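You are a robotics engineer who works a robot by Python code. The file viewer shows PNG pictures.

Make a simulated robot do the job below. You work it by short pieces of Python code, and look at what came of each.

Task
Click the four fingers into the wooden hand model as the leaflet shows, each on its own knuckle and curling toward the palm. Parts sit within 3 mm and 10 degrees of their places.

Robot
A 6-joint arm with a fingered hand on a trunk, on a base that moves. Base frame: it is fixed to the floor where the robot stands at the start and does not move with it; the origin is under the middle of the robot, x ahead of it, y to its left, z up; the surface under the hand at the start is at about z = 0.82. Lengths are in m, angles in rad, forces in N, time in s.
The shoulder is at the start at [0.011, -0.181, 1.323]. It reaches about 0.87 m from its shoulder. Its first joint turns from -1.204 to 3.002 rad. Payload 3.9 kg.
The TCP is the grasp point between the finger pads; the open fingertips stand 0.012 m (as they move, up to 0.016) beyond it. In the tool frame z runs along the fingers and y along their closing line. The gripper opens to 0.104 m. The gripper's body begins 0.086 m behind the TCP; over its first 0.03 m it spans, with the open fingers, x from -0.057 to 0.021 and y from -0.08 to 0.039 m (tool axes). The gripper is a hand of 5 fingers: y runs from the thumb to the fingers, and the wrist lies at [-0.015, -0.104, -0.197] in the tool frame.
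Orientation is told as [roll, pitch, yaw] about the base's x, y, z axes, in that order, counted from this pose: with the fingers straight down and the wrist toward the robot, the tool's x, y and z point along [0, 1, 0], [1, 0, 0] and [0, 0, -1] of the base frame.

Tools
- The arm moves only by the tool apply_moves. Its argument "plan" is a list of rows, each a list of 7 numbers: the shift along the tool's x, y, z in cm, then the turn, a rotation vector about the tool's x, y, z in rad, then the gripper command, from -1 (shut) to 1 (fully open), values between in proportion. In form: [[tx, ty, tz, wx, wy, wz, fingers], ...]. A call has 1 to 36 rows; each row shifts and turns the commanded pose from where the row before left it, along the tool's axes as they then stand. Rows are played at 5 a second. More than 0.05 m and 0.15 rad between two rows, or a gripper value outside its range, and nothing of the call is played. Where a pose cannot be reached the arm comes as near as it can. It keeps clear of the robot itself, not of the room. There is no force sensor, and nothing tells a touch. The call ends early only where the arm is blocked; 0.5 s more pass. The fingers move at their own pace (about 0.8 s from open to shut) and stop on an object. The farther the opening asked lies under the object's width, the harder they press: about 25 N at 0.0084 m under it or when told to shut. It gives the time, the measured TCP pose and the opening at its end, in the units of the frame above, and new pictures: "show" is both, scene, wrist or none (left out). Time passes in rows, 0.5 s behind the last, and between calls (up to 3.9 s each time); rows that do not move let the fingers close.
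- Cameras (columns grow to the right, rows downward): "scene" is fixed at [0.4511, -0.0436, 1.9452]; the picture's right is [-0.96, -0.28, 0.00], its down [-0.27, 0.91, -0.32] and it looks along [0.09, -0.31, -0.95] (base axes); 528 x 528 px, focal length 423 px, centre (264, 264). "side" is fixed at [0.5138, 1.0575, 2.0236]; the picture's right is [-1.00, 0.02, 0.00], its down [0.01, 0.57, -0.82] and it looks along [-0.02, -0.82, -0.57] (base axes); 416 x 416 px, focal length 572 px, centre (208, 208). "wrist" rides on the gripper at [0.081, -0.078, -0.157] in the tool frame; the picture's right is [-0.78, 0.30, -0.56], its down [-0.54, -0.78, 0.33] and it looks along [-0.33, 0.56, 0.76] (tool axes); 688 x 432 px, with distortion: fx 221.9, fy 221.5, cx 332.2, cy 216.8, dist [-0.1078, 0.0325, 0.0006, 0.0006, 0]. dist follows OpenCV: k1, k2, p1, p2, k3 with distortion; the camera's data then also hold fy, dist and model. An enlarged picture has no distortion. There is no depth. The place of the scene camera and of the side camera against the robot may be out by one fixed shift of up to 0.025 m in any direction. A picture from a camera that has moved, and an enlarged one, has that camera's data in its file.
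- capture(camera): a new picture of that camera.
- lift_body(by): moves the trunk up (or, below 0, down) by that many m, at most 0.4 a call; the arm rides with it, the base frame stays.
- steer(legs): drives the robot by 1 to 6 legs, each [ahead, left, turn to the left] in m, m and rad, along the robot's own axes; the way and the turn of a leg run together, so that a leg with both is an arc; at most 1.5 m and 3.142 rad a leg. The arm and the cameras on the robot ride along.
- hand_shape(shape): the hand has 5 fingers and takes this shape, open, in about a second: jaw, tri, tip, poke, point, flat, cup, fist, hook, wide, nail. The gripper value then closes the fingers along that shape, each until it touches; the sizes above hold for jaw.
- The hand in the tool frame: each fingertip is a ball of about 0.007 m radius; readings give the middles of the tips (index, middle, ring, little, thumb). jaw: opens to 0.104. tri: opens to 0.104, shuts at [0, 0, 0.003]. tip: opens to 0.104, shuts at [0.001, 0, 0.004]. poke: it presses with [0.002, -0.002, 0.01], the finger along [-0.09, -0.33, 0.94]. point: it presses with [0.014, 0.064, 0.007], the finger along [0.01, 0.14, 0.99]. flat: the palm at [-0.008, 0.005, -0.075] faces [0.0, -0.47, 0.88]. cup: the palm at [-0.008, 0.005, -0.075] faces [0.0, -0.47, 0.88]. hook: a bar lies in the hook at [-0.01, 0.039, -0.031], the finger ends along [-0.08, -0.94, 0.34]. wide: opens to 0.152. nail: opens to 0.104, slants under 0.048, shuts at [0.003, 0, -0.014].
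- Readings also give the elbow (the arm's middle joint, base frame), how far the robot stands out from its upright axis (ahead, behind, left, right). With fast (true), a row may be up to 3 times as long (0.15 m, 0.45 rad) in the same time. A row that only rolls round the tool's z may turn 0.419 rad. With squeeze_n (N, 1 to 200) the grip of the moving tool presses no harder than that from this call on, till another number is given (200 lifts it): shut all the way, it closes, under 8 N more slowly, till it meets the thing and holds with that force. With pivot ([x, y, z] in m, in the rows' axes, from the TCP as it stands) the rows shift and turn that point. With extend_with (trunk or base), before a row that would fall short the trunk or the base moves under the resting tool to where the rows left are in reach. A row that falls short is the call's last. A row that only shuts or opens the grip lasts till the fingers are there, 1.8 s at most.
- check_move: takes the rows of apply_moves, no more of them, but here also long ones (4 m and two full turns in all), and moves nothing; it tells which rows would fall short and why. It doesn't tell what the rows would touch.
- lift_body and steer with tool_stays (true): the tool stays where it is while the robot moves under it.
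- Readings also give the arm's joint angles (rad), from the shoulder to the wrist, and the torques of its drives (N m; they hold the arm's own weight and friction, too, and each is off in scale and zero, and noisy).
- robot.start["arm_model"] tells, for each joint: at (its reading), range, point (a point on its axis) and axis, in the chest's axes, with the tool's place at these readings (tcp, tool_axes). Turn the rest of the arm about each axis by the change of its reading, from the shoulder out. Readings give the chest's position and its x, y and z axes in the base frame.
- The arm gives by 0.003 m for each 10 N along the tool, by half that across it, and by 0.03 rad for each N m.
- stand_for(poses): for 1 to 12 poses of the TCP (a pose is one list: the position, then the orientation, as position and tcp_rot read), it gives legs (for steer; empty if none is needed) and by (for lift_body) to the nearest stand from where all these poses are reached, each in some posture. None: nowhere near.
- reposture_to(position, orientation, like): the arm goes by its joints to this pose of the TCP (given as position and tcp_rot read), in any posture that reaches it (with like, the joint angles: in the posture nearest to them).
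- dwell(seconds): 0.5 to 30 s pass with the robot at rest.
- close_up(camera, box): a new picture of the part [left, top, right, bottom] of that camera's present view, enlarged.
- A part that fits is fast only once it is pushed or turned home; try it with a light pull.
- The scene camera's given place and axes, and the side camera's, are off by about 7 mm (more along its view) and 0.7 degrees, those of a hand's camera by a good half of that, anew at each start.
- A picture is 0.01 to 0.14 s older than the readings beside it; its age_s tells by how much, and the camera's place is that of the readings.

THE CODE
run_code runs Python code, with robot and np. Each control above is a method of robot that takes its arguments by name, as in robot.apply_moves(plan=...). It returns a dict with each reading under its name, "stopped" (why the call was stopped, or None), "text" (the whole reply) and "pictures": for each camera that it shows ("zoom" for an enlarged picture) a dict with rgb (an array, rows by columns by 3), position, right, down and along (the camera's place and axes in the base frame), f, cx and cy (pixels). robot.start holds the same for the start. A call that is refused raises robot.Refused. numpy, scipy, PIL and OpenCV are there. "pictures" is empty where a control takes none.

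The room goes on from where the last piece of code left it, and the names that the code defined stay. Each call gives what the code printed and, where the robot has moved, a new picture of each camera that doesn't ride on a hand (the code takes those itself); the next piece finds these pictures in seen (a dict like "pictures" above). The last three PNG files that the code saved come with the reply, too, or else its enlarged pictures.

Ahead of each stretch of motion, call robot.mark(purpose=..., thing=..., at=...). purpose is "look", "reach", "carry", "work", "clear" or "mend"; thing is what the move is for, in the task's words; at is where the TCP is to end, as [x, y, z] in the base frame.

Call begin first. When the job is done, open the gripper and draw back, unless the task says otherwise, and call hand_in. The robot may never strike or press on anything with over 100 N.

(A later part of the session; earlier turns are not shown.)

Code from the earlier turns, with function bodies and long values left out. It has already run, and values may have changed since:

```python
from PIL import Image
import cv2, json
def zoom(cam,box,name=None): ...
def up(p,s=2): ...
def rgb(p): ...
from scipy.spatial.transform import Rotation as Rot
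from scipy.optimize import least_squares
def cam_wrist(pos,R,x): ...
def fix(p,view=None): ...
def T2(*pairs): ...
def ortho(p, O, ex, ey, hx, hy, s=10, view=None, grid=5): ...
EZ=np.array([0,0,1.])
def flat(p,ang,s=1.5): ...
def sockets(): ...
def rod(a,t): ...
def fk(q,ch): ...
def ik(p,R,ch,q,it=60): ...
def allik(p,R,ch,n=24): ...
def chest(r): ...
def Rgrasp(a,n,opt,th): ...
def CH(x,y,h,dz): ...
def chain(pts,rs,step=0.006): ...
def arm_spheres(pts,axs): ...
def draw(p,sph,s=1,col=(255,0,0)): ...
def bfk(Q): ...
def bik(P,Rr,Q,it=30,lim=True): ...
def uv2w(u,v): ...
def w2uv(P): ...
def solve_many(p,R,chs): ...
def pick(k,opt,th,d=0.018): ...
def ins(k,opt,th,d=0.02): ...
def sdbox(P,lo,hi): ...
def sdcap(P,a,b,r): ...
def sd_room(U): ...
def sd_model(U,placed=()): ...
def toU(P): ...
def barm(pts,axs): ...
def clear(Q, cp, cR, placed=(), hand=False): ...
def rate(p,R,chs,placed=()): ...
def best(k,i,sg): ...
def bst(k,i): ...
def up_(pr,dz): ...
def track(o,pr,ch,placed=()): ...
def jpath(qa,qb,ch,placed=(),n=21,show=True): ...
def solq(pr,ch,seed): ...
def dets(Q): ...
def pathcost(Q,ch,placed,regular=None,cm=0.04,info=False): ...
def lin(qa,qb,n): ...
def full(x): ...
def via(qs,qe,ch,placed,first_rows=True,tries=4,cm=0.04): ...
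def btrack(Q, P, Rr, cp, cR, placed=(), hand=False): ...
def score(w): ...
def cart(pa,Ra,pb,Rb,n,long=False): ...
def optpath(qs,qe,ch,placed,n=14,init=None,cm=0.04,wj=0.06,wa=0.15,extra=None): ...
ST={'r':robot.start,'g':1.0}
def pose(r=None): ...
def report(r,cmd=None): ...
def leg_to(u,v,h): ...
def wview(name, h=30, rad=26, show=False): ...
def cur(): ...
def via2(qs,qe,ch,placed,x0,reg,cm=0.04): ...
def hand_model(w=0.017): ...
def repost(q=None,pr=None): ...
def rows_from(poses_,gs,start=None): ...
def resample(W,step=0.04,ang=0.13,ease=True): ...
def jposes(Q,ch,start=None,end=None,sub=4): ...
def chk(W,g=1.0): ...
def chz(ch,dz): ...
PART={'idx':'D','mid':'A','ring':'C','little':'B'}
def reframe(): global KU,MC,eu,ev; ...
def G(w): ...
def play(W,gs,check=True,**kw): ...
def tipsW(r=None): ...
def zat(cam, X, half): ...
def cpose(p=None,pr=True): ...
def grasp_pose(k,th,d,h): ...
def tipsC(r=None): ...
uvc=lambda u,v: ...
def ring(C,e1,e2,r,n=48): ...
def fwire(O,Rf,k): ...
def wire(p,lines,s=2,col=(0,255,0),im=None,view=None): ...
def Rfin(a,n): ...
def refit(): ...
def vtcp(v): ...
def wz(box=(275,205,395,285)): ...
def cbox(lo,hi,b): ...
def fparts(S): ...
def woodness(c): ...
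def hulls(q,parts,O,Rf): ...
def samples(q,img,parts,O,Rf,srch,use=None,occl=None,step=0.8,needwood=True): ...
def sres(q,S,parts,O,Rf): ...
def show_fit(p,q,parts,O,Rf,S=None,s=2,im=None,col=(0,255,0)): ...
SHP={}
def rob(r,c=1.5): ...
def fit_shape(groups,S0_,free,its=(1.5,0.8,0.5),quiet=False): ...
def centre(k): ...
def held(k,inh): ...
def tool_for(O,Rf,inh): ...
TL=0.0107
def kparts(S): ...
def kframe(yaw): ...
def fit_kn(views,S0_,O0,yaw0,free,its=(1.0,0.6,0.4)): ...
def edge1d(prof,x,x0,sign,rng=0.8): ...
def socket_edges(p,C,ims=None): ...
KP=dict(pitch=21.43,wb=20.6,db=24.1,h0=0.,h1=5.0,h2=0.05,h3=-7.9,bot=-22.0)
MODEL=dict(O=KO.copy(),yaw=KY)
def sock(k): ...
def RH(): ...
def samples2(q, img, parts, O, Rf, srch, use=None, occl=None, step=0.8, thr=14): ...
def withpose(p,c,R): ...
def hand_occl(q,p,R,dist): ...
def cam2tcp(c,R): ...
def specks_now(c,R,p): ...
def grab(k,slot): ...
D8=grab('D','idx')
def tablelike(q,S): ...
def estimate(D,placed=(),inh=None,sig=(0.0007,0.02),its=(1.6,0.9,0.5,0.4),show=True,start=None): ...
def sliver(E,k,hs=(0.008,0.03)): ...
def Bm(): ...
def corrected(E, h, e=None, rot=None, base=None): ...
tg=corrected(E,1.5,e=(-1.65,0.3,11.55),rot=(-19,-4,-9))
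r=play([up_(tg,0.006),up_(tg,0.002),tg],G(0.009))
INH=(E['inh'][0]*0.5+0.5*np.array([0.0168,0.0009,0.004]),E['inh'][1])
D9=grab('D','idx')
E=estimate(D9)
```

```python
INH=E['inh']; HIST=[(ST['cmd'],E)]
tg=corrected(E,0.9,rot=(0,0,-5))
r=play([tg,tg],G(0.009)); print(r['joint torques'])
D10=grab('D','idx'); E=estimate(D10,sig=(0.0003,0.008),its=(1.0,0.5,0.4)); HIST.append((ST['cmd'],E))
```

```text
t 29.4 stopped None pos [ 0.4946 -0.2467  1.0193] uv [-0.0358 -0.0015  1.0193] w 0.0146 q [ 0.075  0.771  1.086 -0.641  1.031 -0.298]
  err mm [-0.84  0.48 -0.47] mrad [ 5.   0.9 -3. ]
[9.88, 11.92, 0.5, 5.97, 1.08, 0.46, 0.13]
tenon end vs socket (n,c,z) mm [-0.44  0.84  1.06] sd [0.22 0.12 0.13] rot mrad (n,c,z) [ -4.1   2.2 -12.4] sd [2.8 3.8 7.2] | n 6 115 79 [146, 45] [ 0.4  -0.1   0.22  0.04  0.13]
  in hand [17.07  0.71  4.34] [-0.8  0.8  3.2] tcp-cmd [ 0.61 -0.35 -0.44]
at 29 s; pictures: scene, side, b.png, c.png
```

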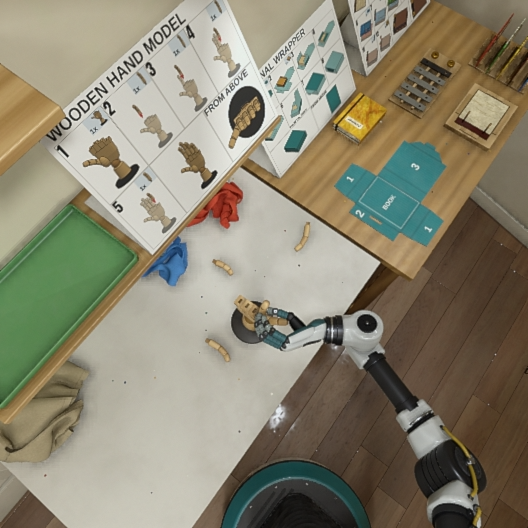

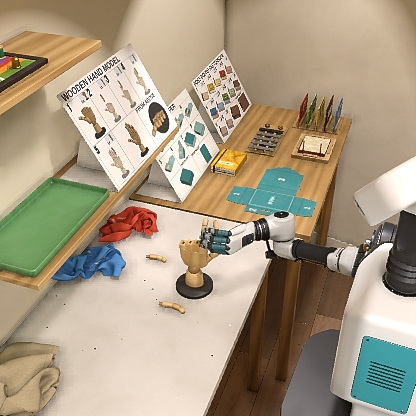

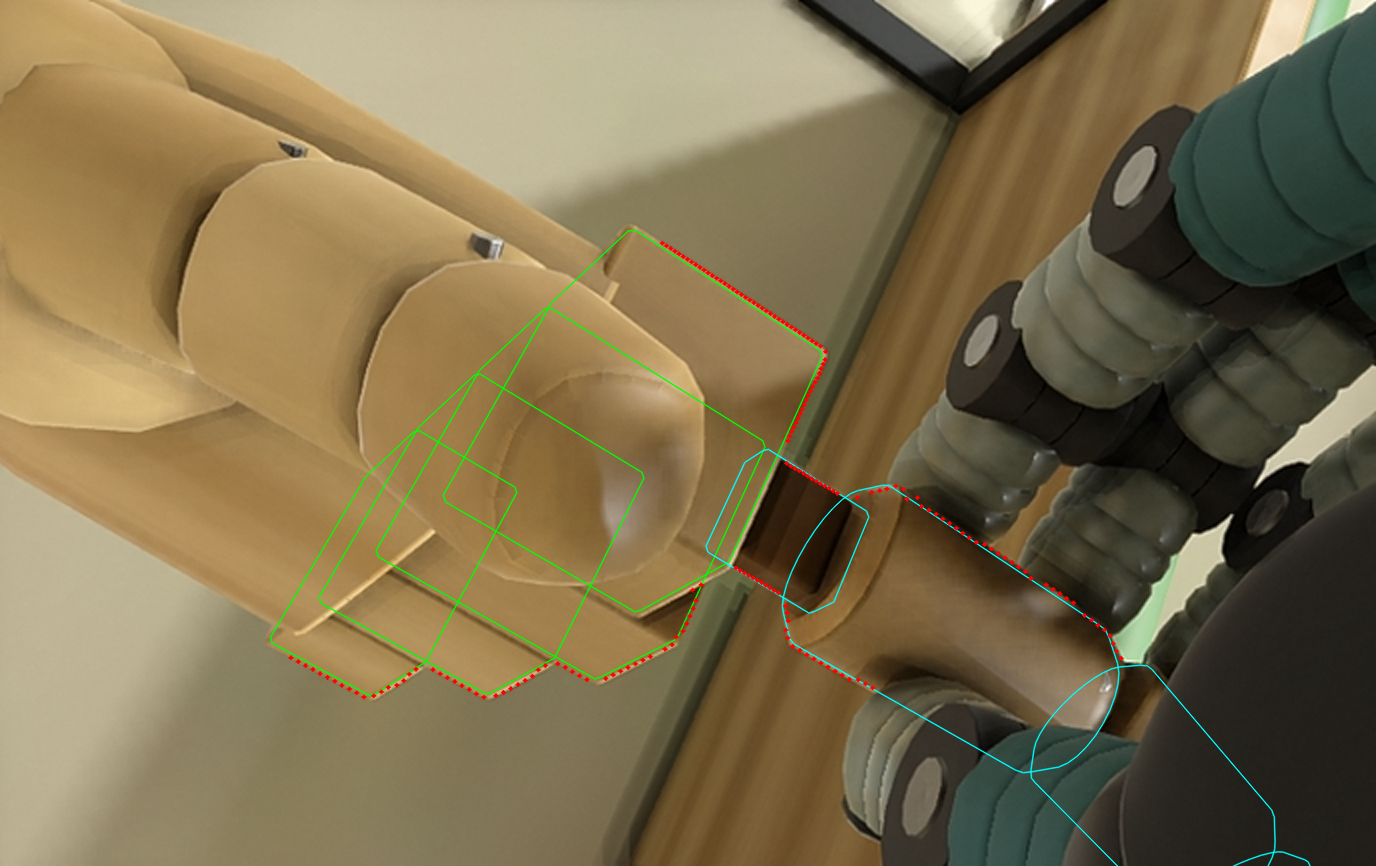

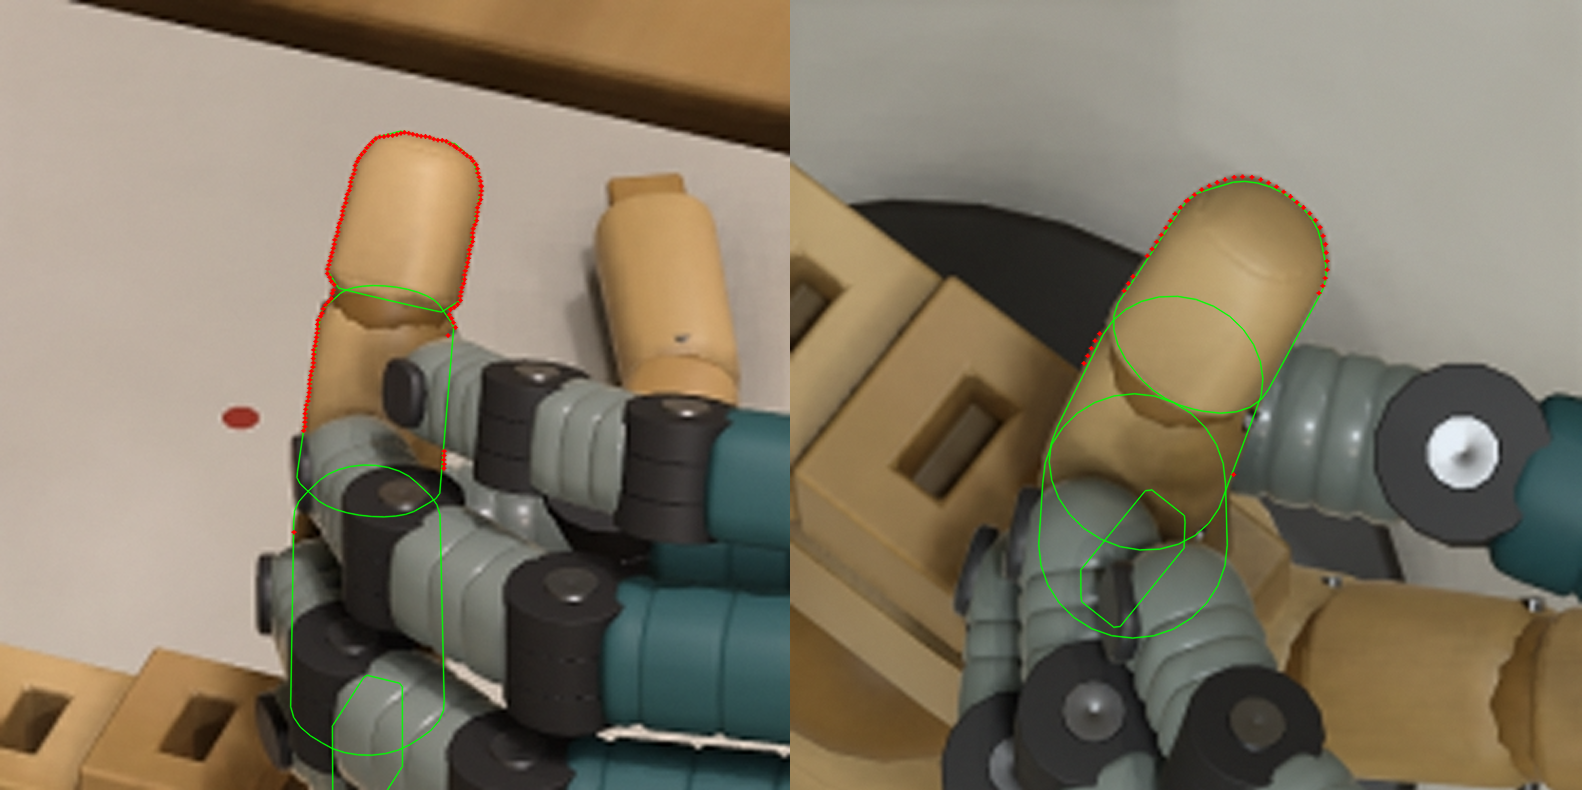

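```python
INH=E['inh']
tg=corrected(E,1.0,e=(-0.33,0.7,1.06),rot=(0,0,0))
robot.mark(purpose='work',thing='index finger',at=[float(x) for x in tg[0]-0.0117*EZ])
r=play([tg,tg,up_(tg,-0.001),up_(tg,-0.002),up_(tg,-0.003)],G(0.009)); print(r['joint torques'],r['fingertips'])
D11=grab('D','idx'); E=estimate(D11,sig=(0.0005,0.012),its=(1.6,0.9,0.5,0.4)); HIST.append((ST['cmd'],E))
```

```text
t 30.9 stopped None pos [ 0.4939 -0.2462  1.0164] uv [-0.0366 -0.0013  1.0164] w 0.0145 q [ 0.075  0.768  1.08  -0.641  1.035 -0.304]
  err mm [-1.5   0.21 -0.31] mrad [ 5.   0.9 -3. ]
[9.03, 12.08, 0.89, 5.05, 0.99, 0.26, 0.19] [[0.0063, 0.0128, 0.0037], [-0.0114, 0.0148, 0.0036], [-0.0267, 0.0112, -0.0002], [-0.0433, 0.0124, -0.0122], [0.0001, -0.0133, 0.0019]]
tenon end vs socket (n,c,z) mm [ 0.3   0.44 -0.88] sd [0.26 0.14 0.14] rot mrad (n,c,z) [ -5.3  -4.1 -13.4] sd [ 3.2  4.9 10.2] | n 6 113 73 [147, 41] [ 0.4  -0.08  0.22  0.05  0.08]
  in hand [16.76  0.76  4.42] [1.2 6.5 0.9] tcp-cmd [1.04 0.02 0.38]
at 31 s; pictures: scene, side, b.png, c.png
```

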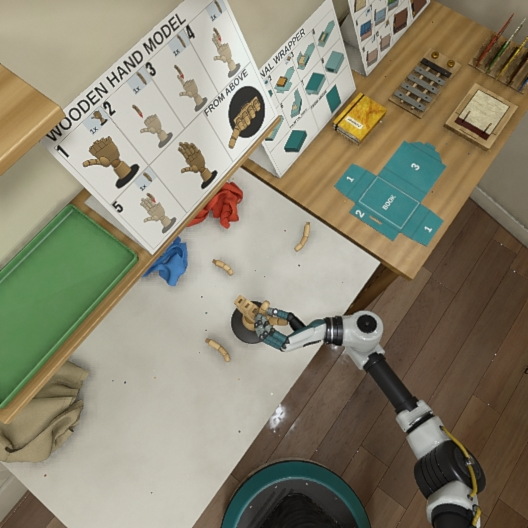

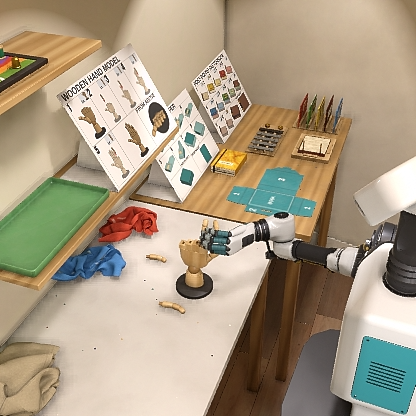

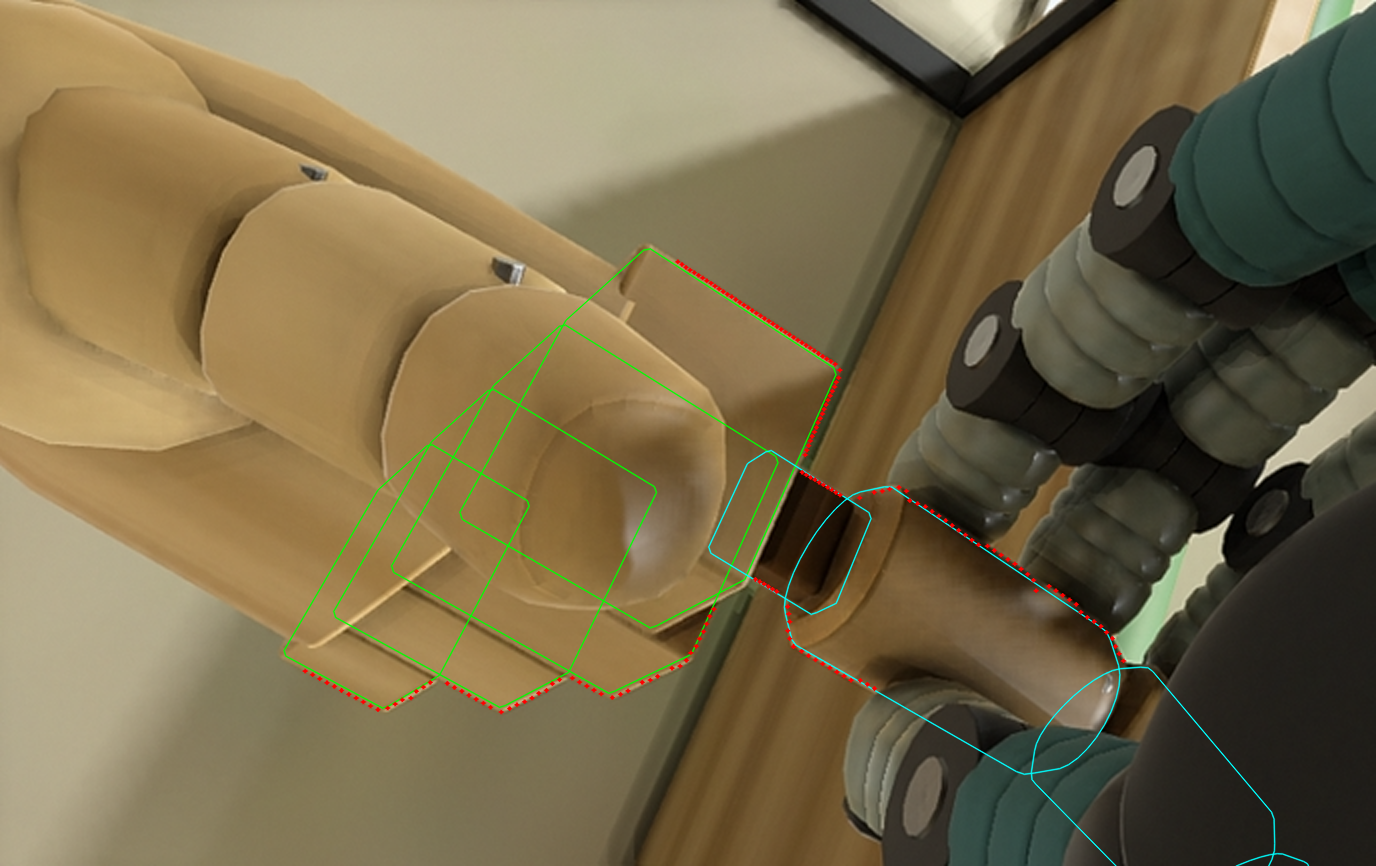

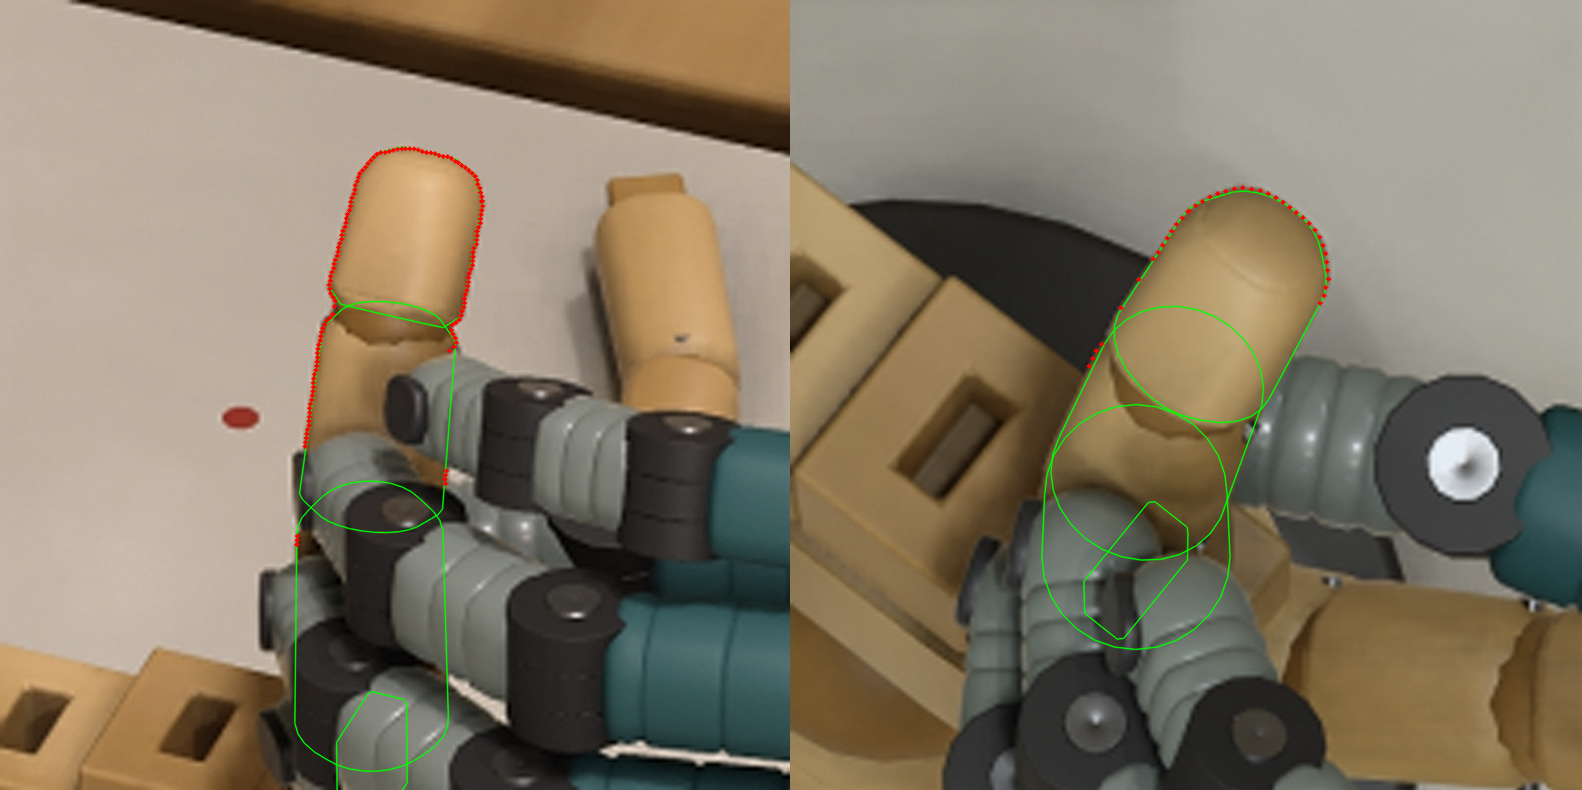

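```python
B=Bm(); c0=ST['cmd']; tg=(c0[0]+B@np.array([-0.4,-0.5,0.3])*1e-3,c0[1])
r=play([tg,tg,up_(tg,-0.001),up_(tg,-0.0023)],G(0.009)); print(r['joint torques'],r['fingertips'])
INH=E['inh']
D12=grab('D','idx'); E=estimate(D12,sig=(0.0005,0.012),its=(1.6,0.9,0.5,0.4)); HIST.append((ST['cmd'],E))
```

```text
t 32.1 stopped None pos [ 0.4959 -0.2462  1.0149] uv [-0.0348 -0.0005  1.0149] w 0.0145 q [ 0.077  0.763  1.077 -0.644  1.035 -0.307]
  err mm [-0.05 -0.11  0.19] mrad [ 5.   0.9 -3. ]
[8.92, 11.8, 0.67, 6.52, 1.15, 0.47, 0.07] [[0.0065, 0.014, 0.0037], [-0.0114, 0.0148, 0.0036], [-0.027, 0.0101, -0.0002], [-0.0433, 0.0124, -0.0122], [0.0001, -0.0133, 0.0019]]
tenon end vs socket (n,c,z) mm [-0.2  -0.33 -3.17] sd [0.27 0.16 0.15] rot mrad (n,c,z) [-17.   -3.9 -17.3] sd [ 4.   5.2 10.3] | n 6 113 64 [146, 41] [ 0.39 -0.06  0.22  0.05  0.14]
  in hand [16.7   0.89  4.42] [ 3.1 -0.8 12.1] tcp-cmd [0.93 0.01 0.03]
at 32 s; pictures: scene, side, b.png, c.png
```

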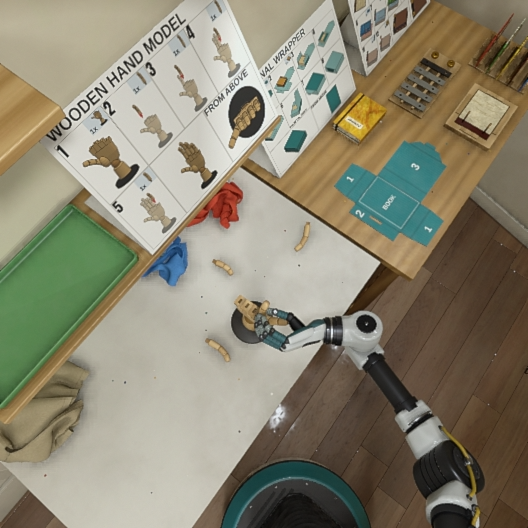

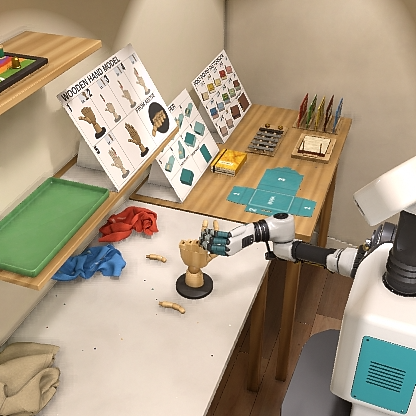

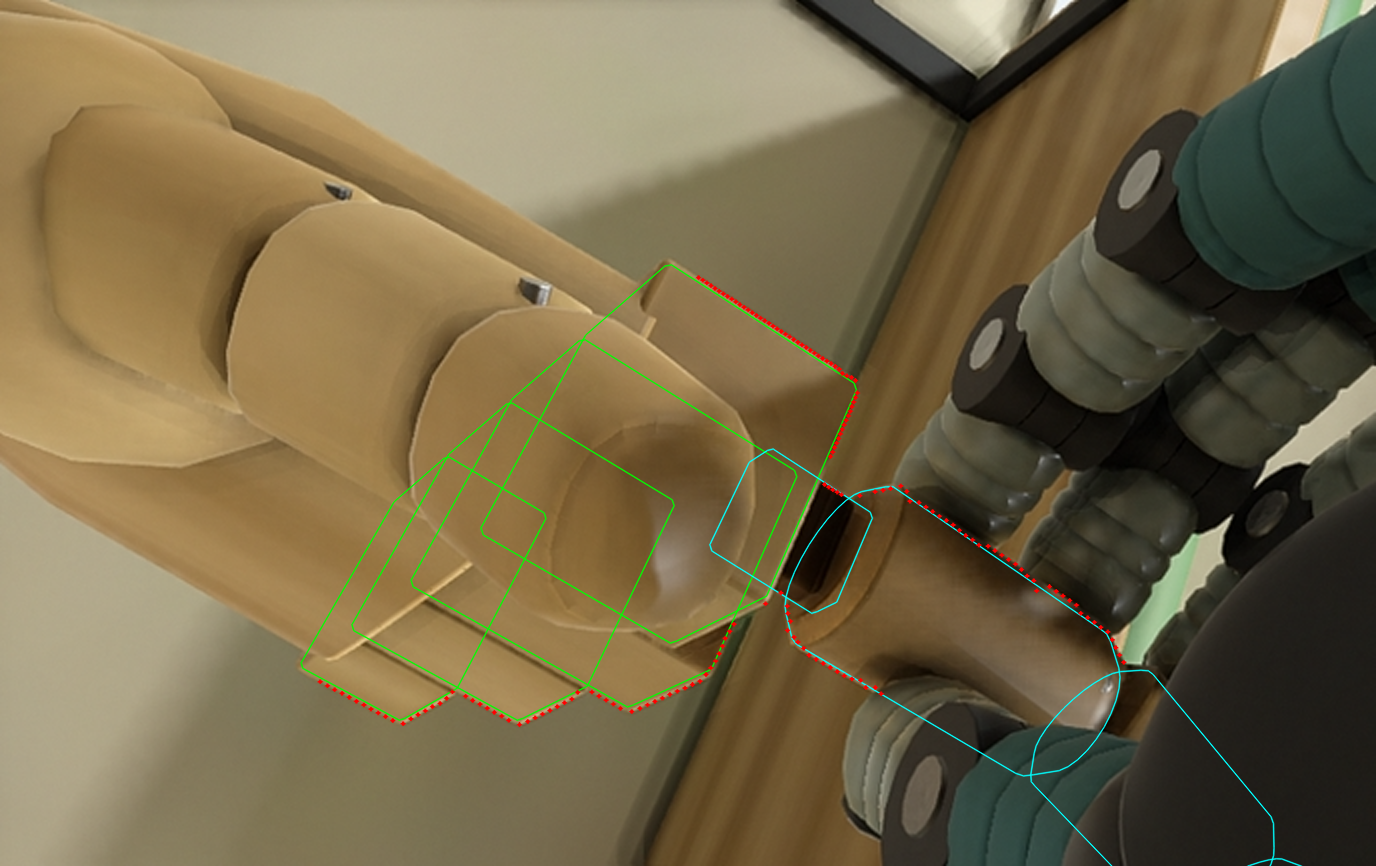

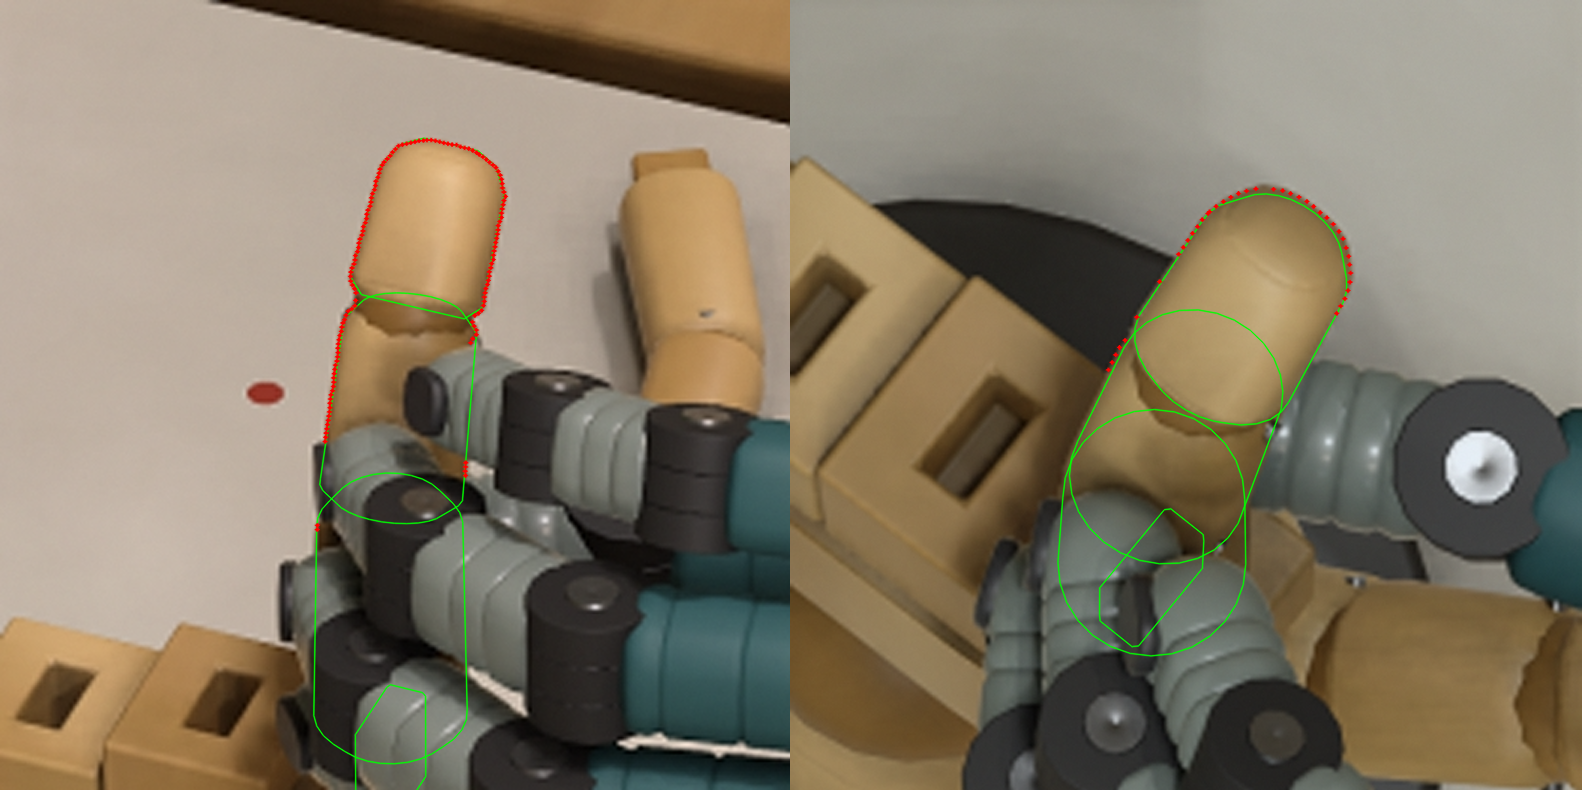

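```python
c0=ST['cmd']; INH=E['inh']
r=play([up_(c0,-h*1e-3) for h in (2,4,6,7.5,8.7,9.7,9.7)],G(0.009)); print(r['joint torques'],r['fingertips'])
D13=grab('D','idx'); E=estimate(D13,sig=(0.001,0.015),its=(2.0,1.2,0.6,0.4)); HIST.append((ST['cmd'],E))
```

```text
t 33.7 stopped None pos [ 0.4951 -0.2468  1.0077] uv [-0.0353 -0.0014  1.0077] w 0.0145 q [ 0.096  0.744  1.033 -0.656  1.063 -0.328]
  err mm [-0.85 -0.71  2.69] mrad [ 3.8 -7.2 -1.8]
[8.27, 10.37, 0.49, 4.04, 0.24, -0.38, 0.3] [[0.0065, 0.014, 0.0037], [-0.0114, 0.0148, 0.0036], [-0.0261, 0.011, 0.0002], [-0.0433, 0.0124, -0.0122], [0.0001, -0.0133, 0.0019]]
tenon end vs socket (n,c,z) mm [ -0.04  -0.24 -10.45] sd [0.29 0.18 0.17] rot mrad (n,c,z) [ -8.7  -3.5 -13.3] sd [ 4.   6.  12.7] | n 7 105 43 [151, 40] [ 0.36 -0.    0.24  0.06  0.06]
  in hand [15.89  0.92  4.27] [-2.1  4.9 -8.3] tcp-cmd [1.05 0.06 1.61]
at 34 s; pictures: scene, side, b.png, c.png
```

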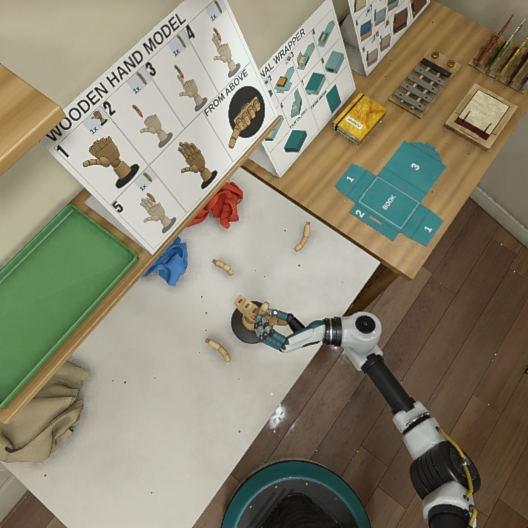

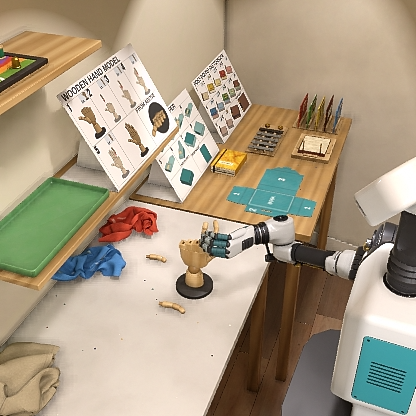

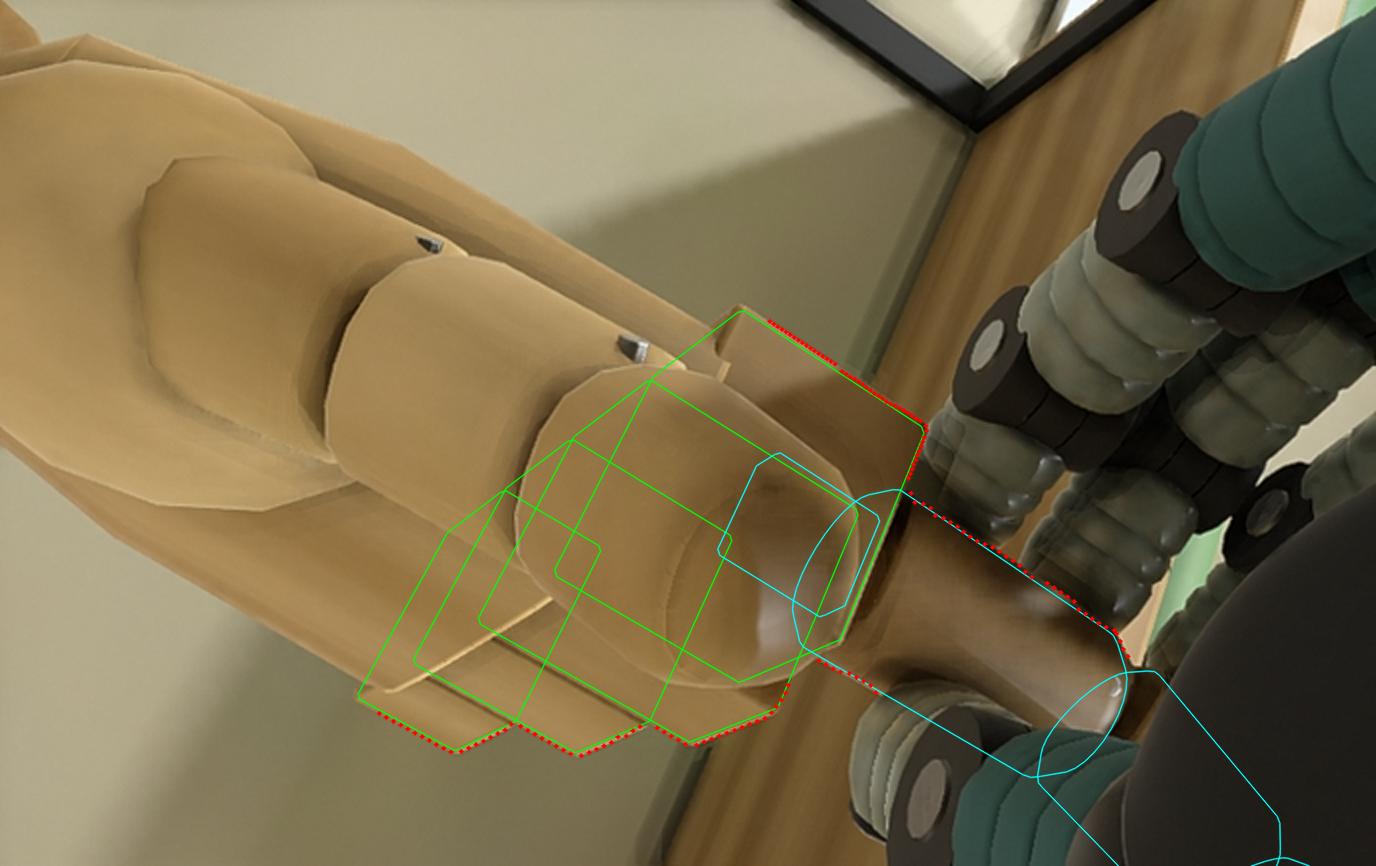

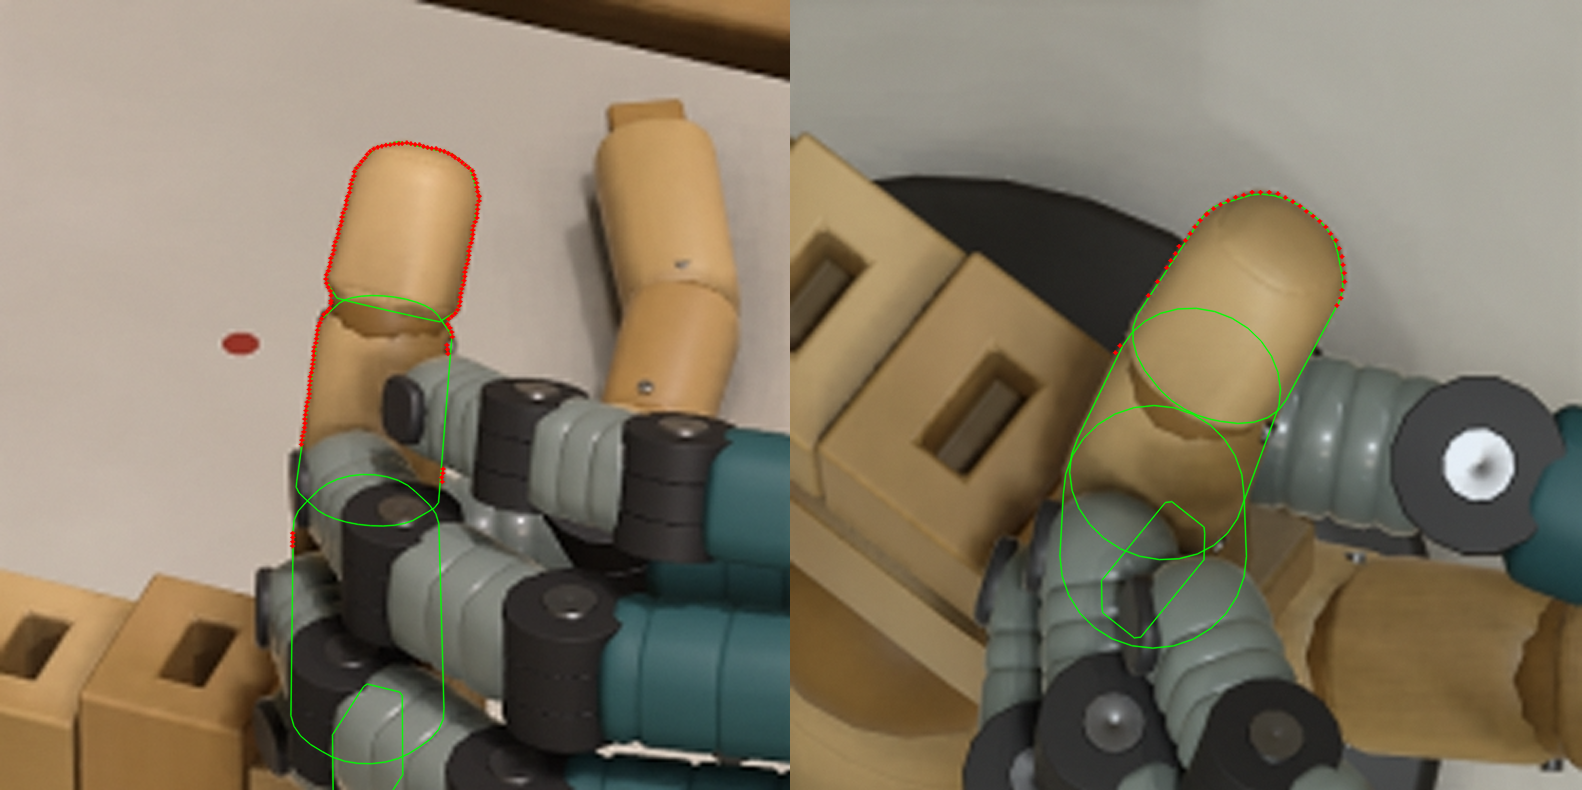

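```python
c1=ST['cmd']; INH=E['inh']
r=play([up_(c1,-h*1e-3) for h in (1.5,3,3)],G(0.009)); print(r['joint torques'],r['fingertips'])
D14=grab('D','idx'); E=estimate(D14,sig=(0.0015,0.015),its=(2.0,1.2,0.6,0.4)); HIST.append((ST['cmd'],E))
def shift(a,b,box):
    x0,y0,x1,y1=box; A=cv2.cvtColor(rgb(a),cv2.COLOR_RGB2GRAY).astype(np.float32)[y0:y1,x0:x1]; Bq=cv2.cvtColor(rgb(b),cv2.COLOR_RGB2GRAY).astype(np.float32)[y0:y1,x0:x1]
    M=np.eye(2,3,dtype=np.float32); cc,M=cv2.findTransformECC(A,Bq,M,cv2.MOTION_TRANSLATION,(3,60,1e-5),None,3); return M[:,2]
print(D13['side']['cx'],D14['side']['cx'],D13['side']['cy'],D14['side']['cy'])
if D13['side']['cy']==D14['side']['cy'] and D13['side']['cx']==D14['side']['cx']: print('tip px',shift(D13['side'],D14['side'],(160,60,270,160)),'knuckle px',shift(D13['side'],D14['side'],(0,290,125,410)))
```

```text
t 34.3 stopped None pos [ 0.4963 -0.2454  1.0058] uv [-0.0347  0.0004  1.0058] w 0.0148 q [ 0.098  0.738  1.03  -0.656  1.063 -0.333]
  err mm [0.35 0.69 3.79] mrad [ 2.9 -6.9 -1.8]
[6.79, 9.61, 0.77, 3.8, -0.47, 0.15, 0.45] [[0.0065, 0.014, 0.0037], [-0.0114, 0.0134, 0.0029], [-0.0285, 0.011, -0.0003], [-0.0433, 0.0124, -0.0122], [-0.0019, -0.013, 0.0018]]
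tenon end vs socket (n,c,z) mm [  0.05  -0.46 -10.42] sd [0.31 0.19 0.16] rot mrad (n,c,z) [-10.9  -4.5 -13.6] sd [ 4.1  6.3 12.7] | n 7 101 40 [155, 43] [ 0.37 -0.    0.19  0.06  0.06]
  in hand [14.06  0.6   4.11] [-0.8  2.6  1.7] tcp-cmd [ 1.04 -0.42  2.79]
247.0 247.0 -104.0 -104.0
tip px [0.0291 0.5263] knuckle px [-0.0322 -0.0254]
at 34 s; pictures: scene, side, b.png, c.png
```

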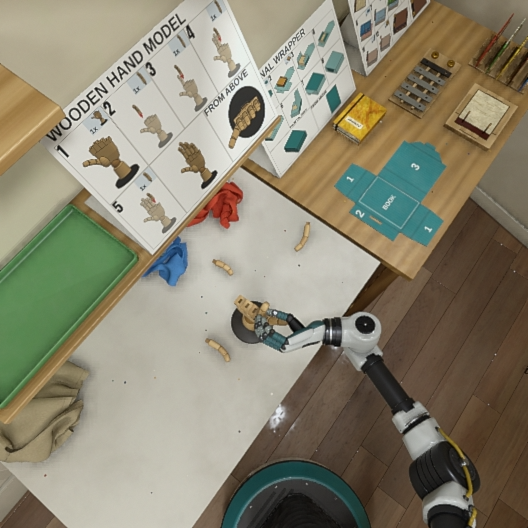

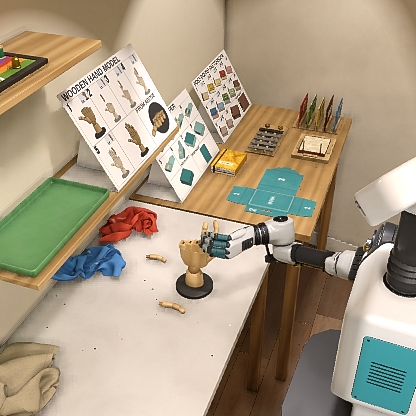

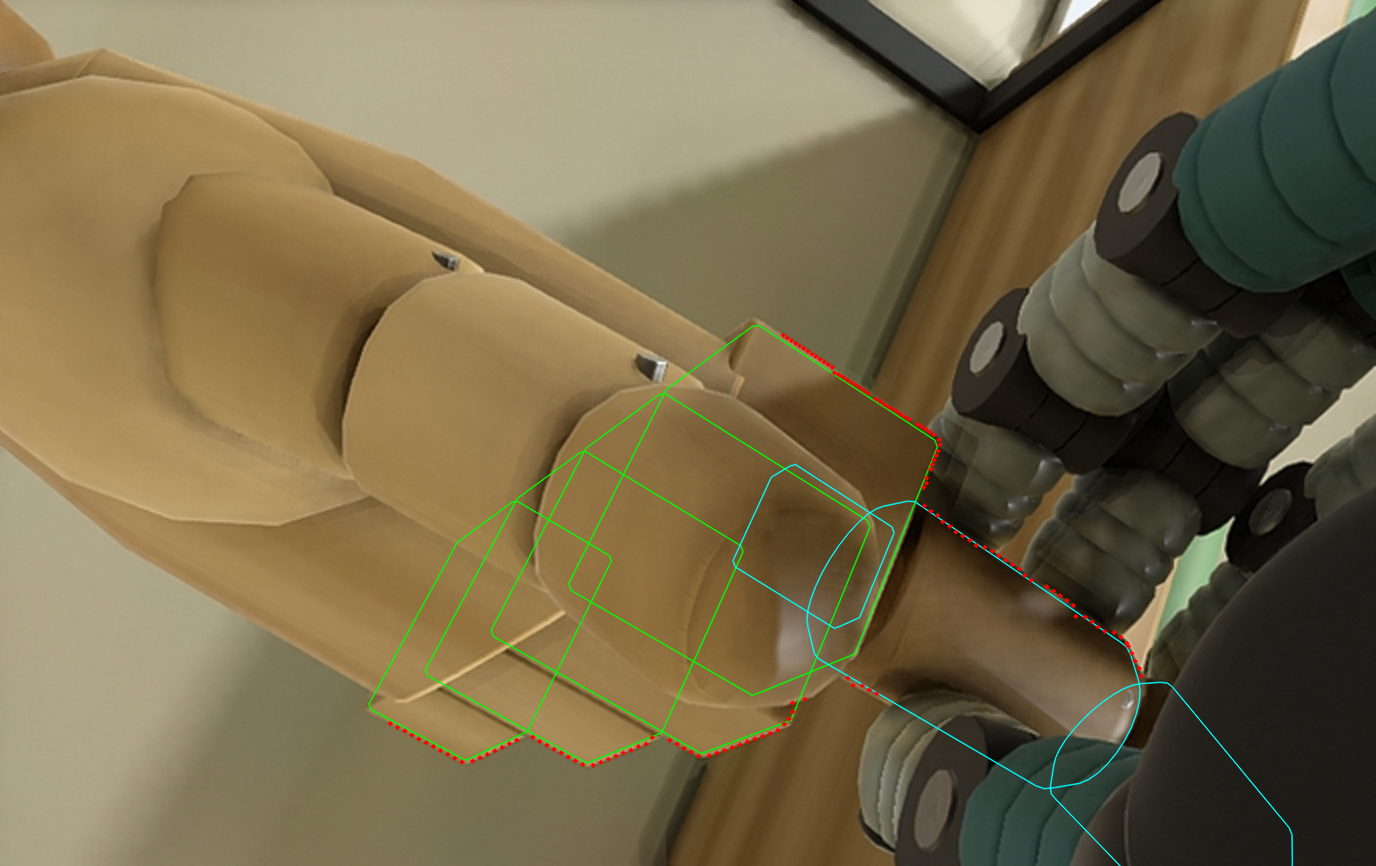

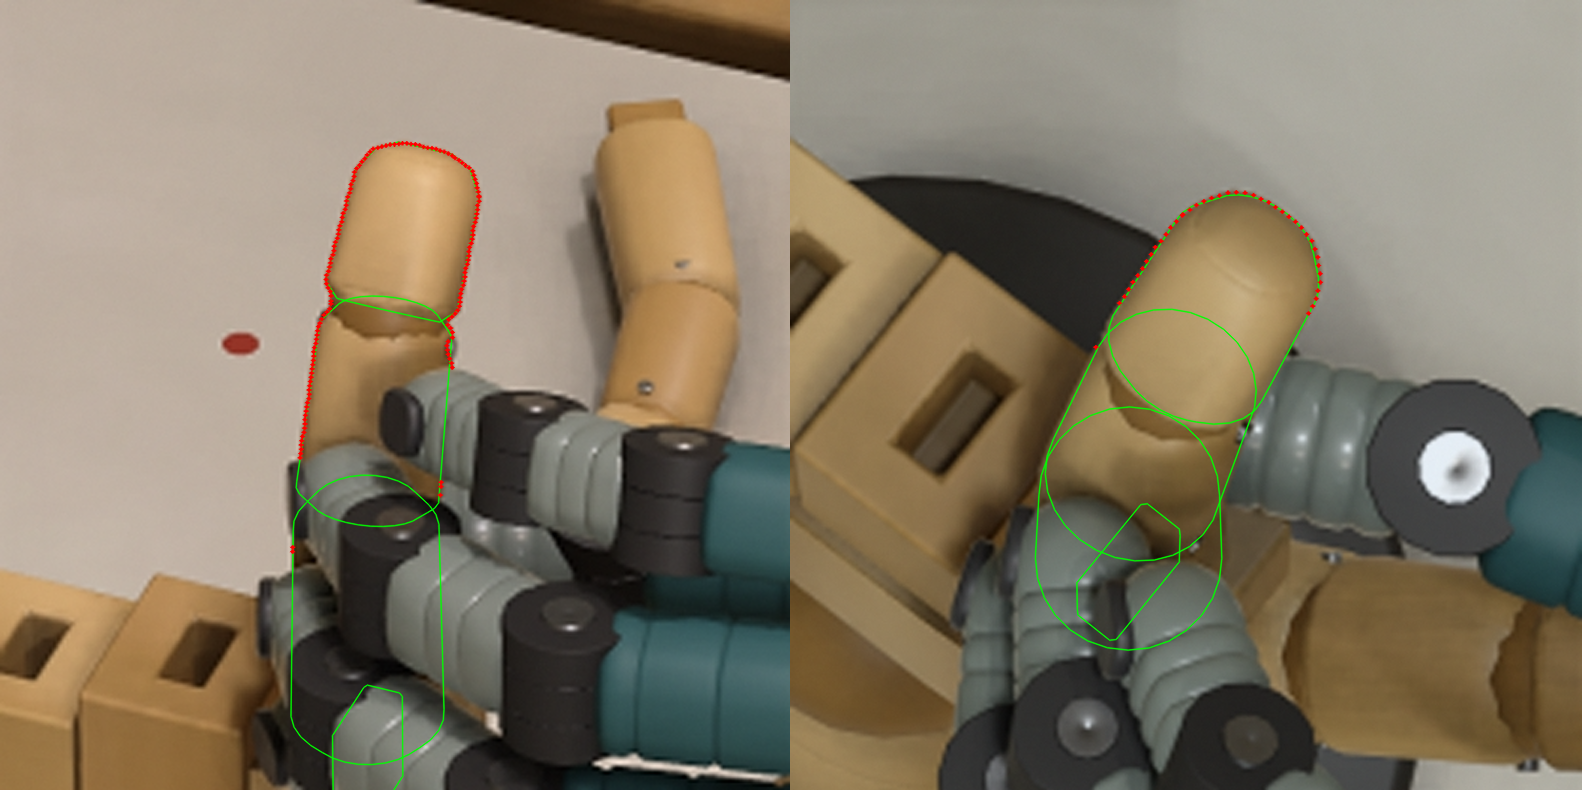

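```python
c2=ST['cmd']; INH=E['inh']
r=play([up_(c2,h*1e-3) for h in (3,5.5,7.3)],G(0.009)); print(r['joint torques'],r['fingertips'])
D15=grab('D','idx'); E=estimate(D15,sig=(0.002,0.015),its=(2.5,1.5,0.6,0.4)); HIST.append((ST['cmd'],E))
box=[int(round(208-D14['side']['cx']*571.5/D14['side']['f'])),int(round(208-D14['side']['cy']*571.5/D14['side']['f']))]; w_=int(round(416*571.5/D14['side']['f'])); BOX=box+[box[0]+w_,box[1]+w_]
s15=zoom('side',BOX); print('tip px',shift(D14['side'],s15,(160,60,270,160)),'knuckle px',shift(D14['side'],s15,(0,290,125,410)),'px/mm',s15['f']/1650)
```

```text
t 35.4 stopped None pos [ 0.4953 -0.2458  1.0082] uv [-0.0355 -0.0004  1.0082] w 0.0149 q [ 0.084  0.75   1.052 -0.653  1.049 -0.319]
  err mm [-0.65  0.29 -1.11] mrad [ 5.   0.9 -4. ]
[11.43, 13.35, 0.54, 7.61, 1.81, 0.44, 0.08] [[0.0065, 0.014, 0.0037], [-0.0105, 0.0138, 0.0034], [-0.0285, 0.011, -0.0003], [-0.0433, 0.0124, -0.0122], [0.0009, -0.0131, 0.0013]]
tenon end vs socket (n,c,z) mm [  0.09  -0.26 -10.37] sd [0.23 0.17 0.17] rot mrad (n,c,z) [ -8.7  -4.9 -14.4] sd [ 3.9  5.1 12. ] | n 7 107 44 [154, 39] [0.35 0.   0.17 0.06 0.08]
  in hand [16.63  0.96  4.36] [ 0.1 -7.3 -0.3] tcp-cmd [ 1.14  0.04 -1.84]
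tip px [ 0.0416 -0.1464] knuckle px [-0.0369 -0.0355] px/mm 4.502545454545454
at 35 s; pictures: scene, side, b.png, c.png
```

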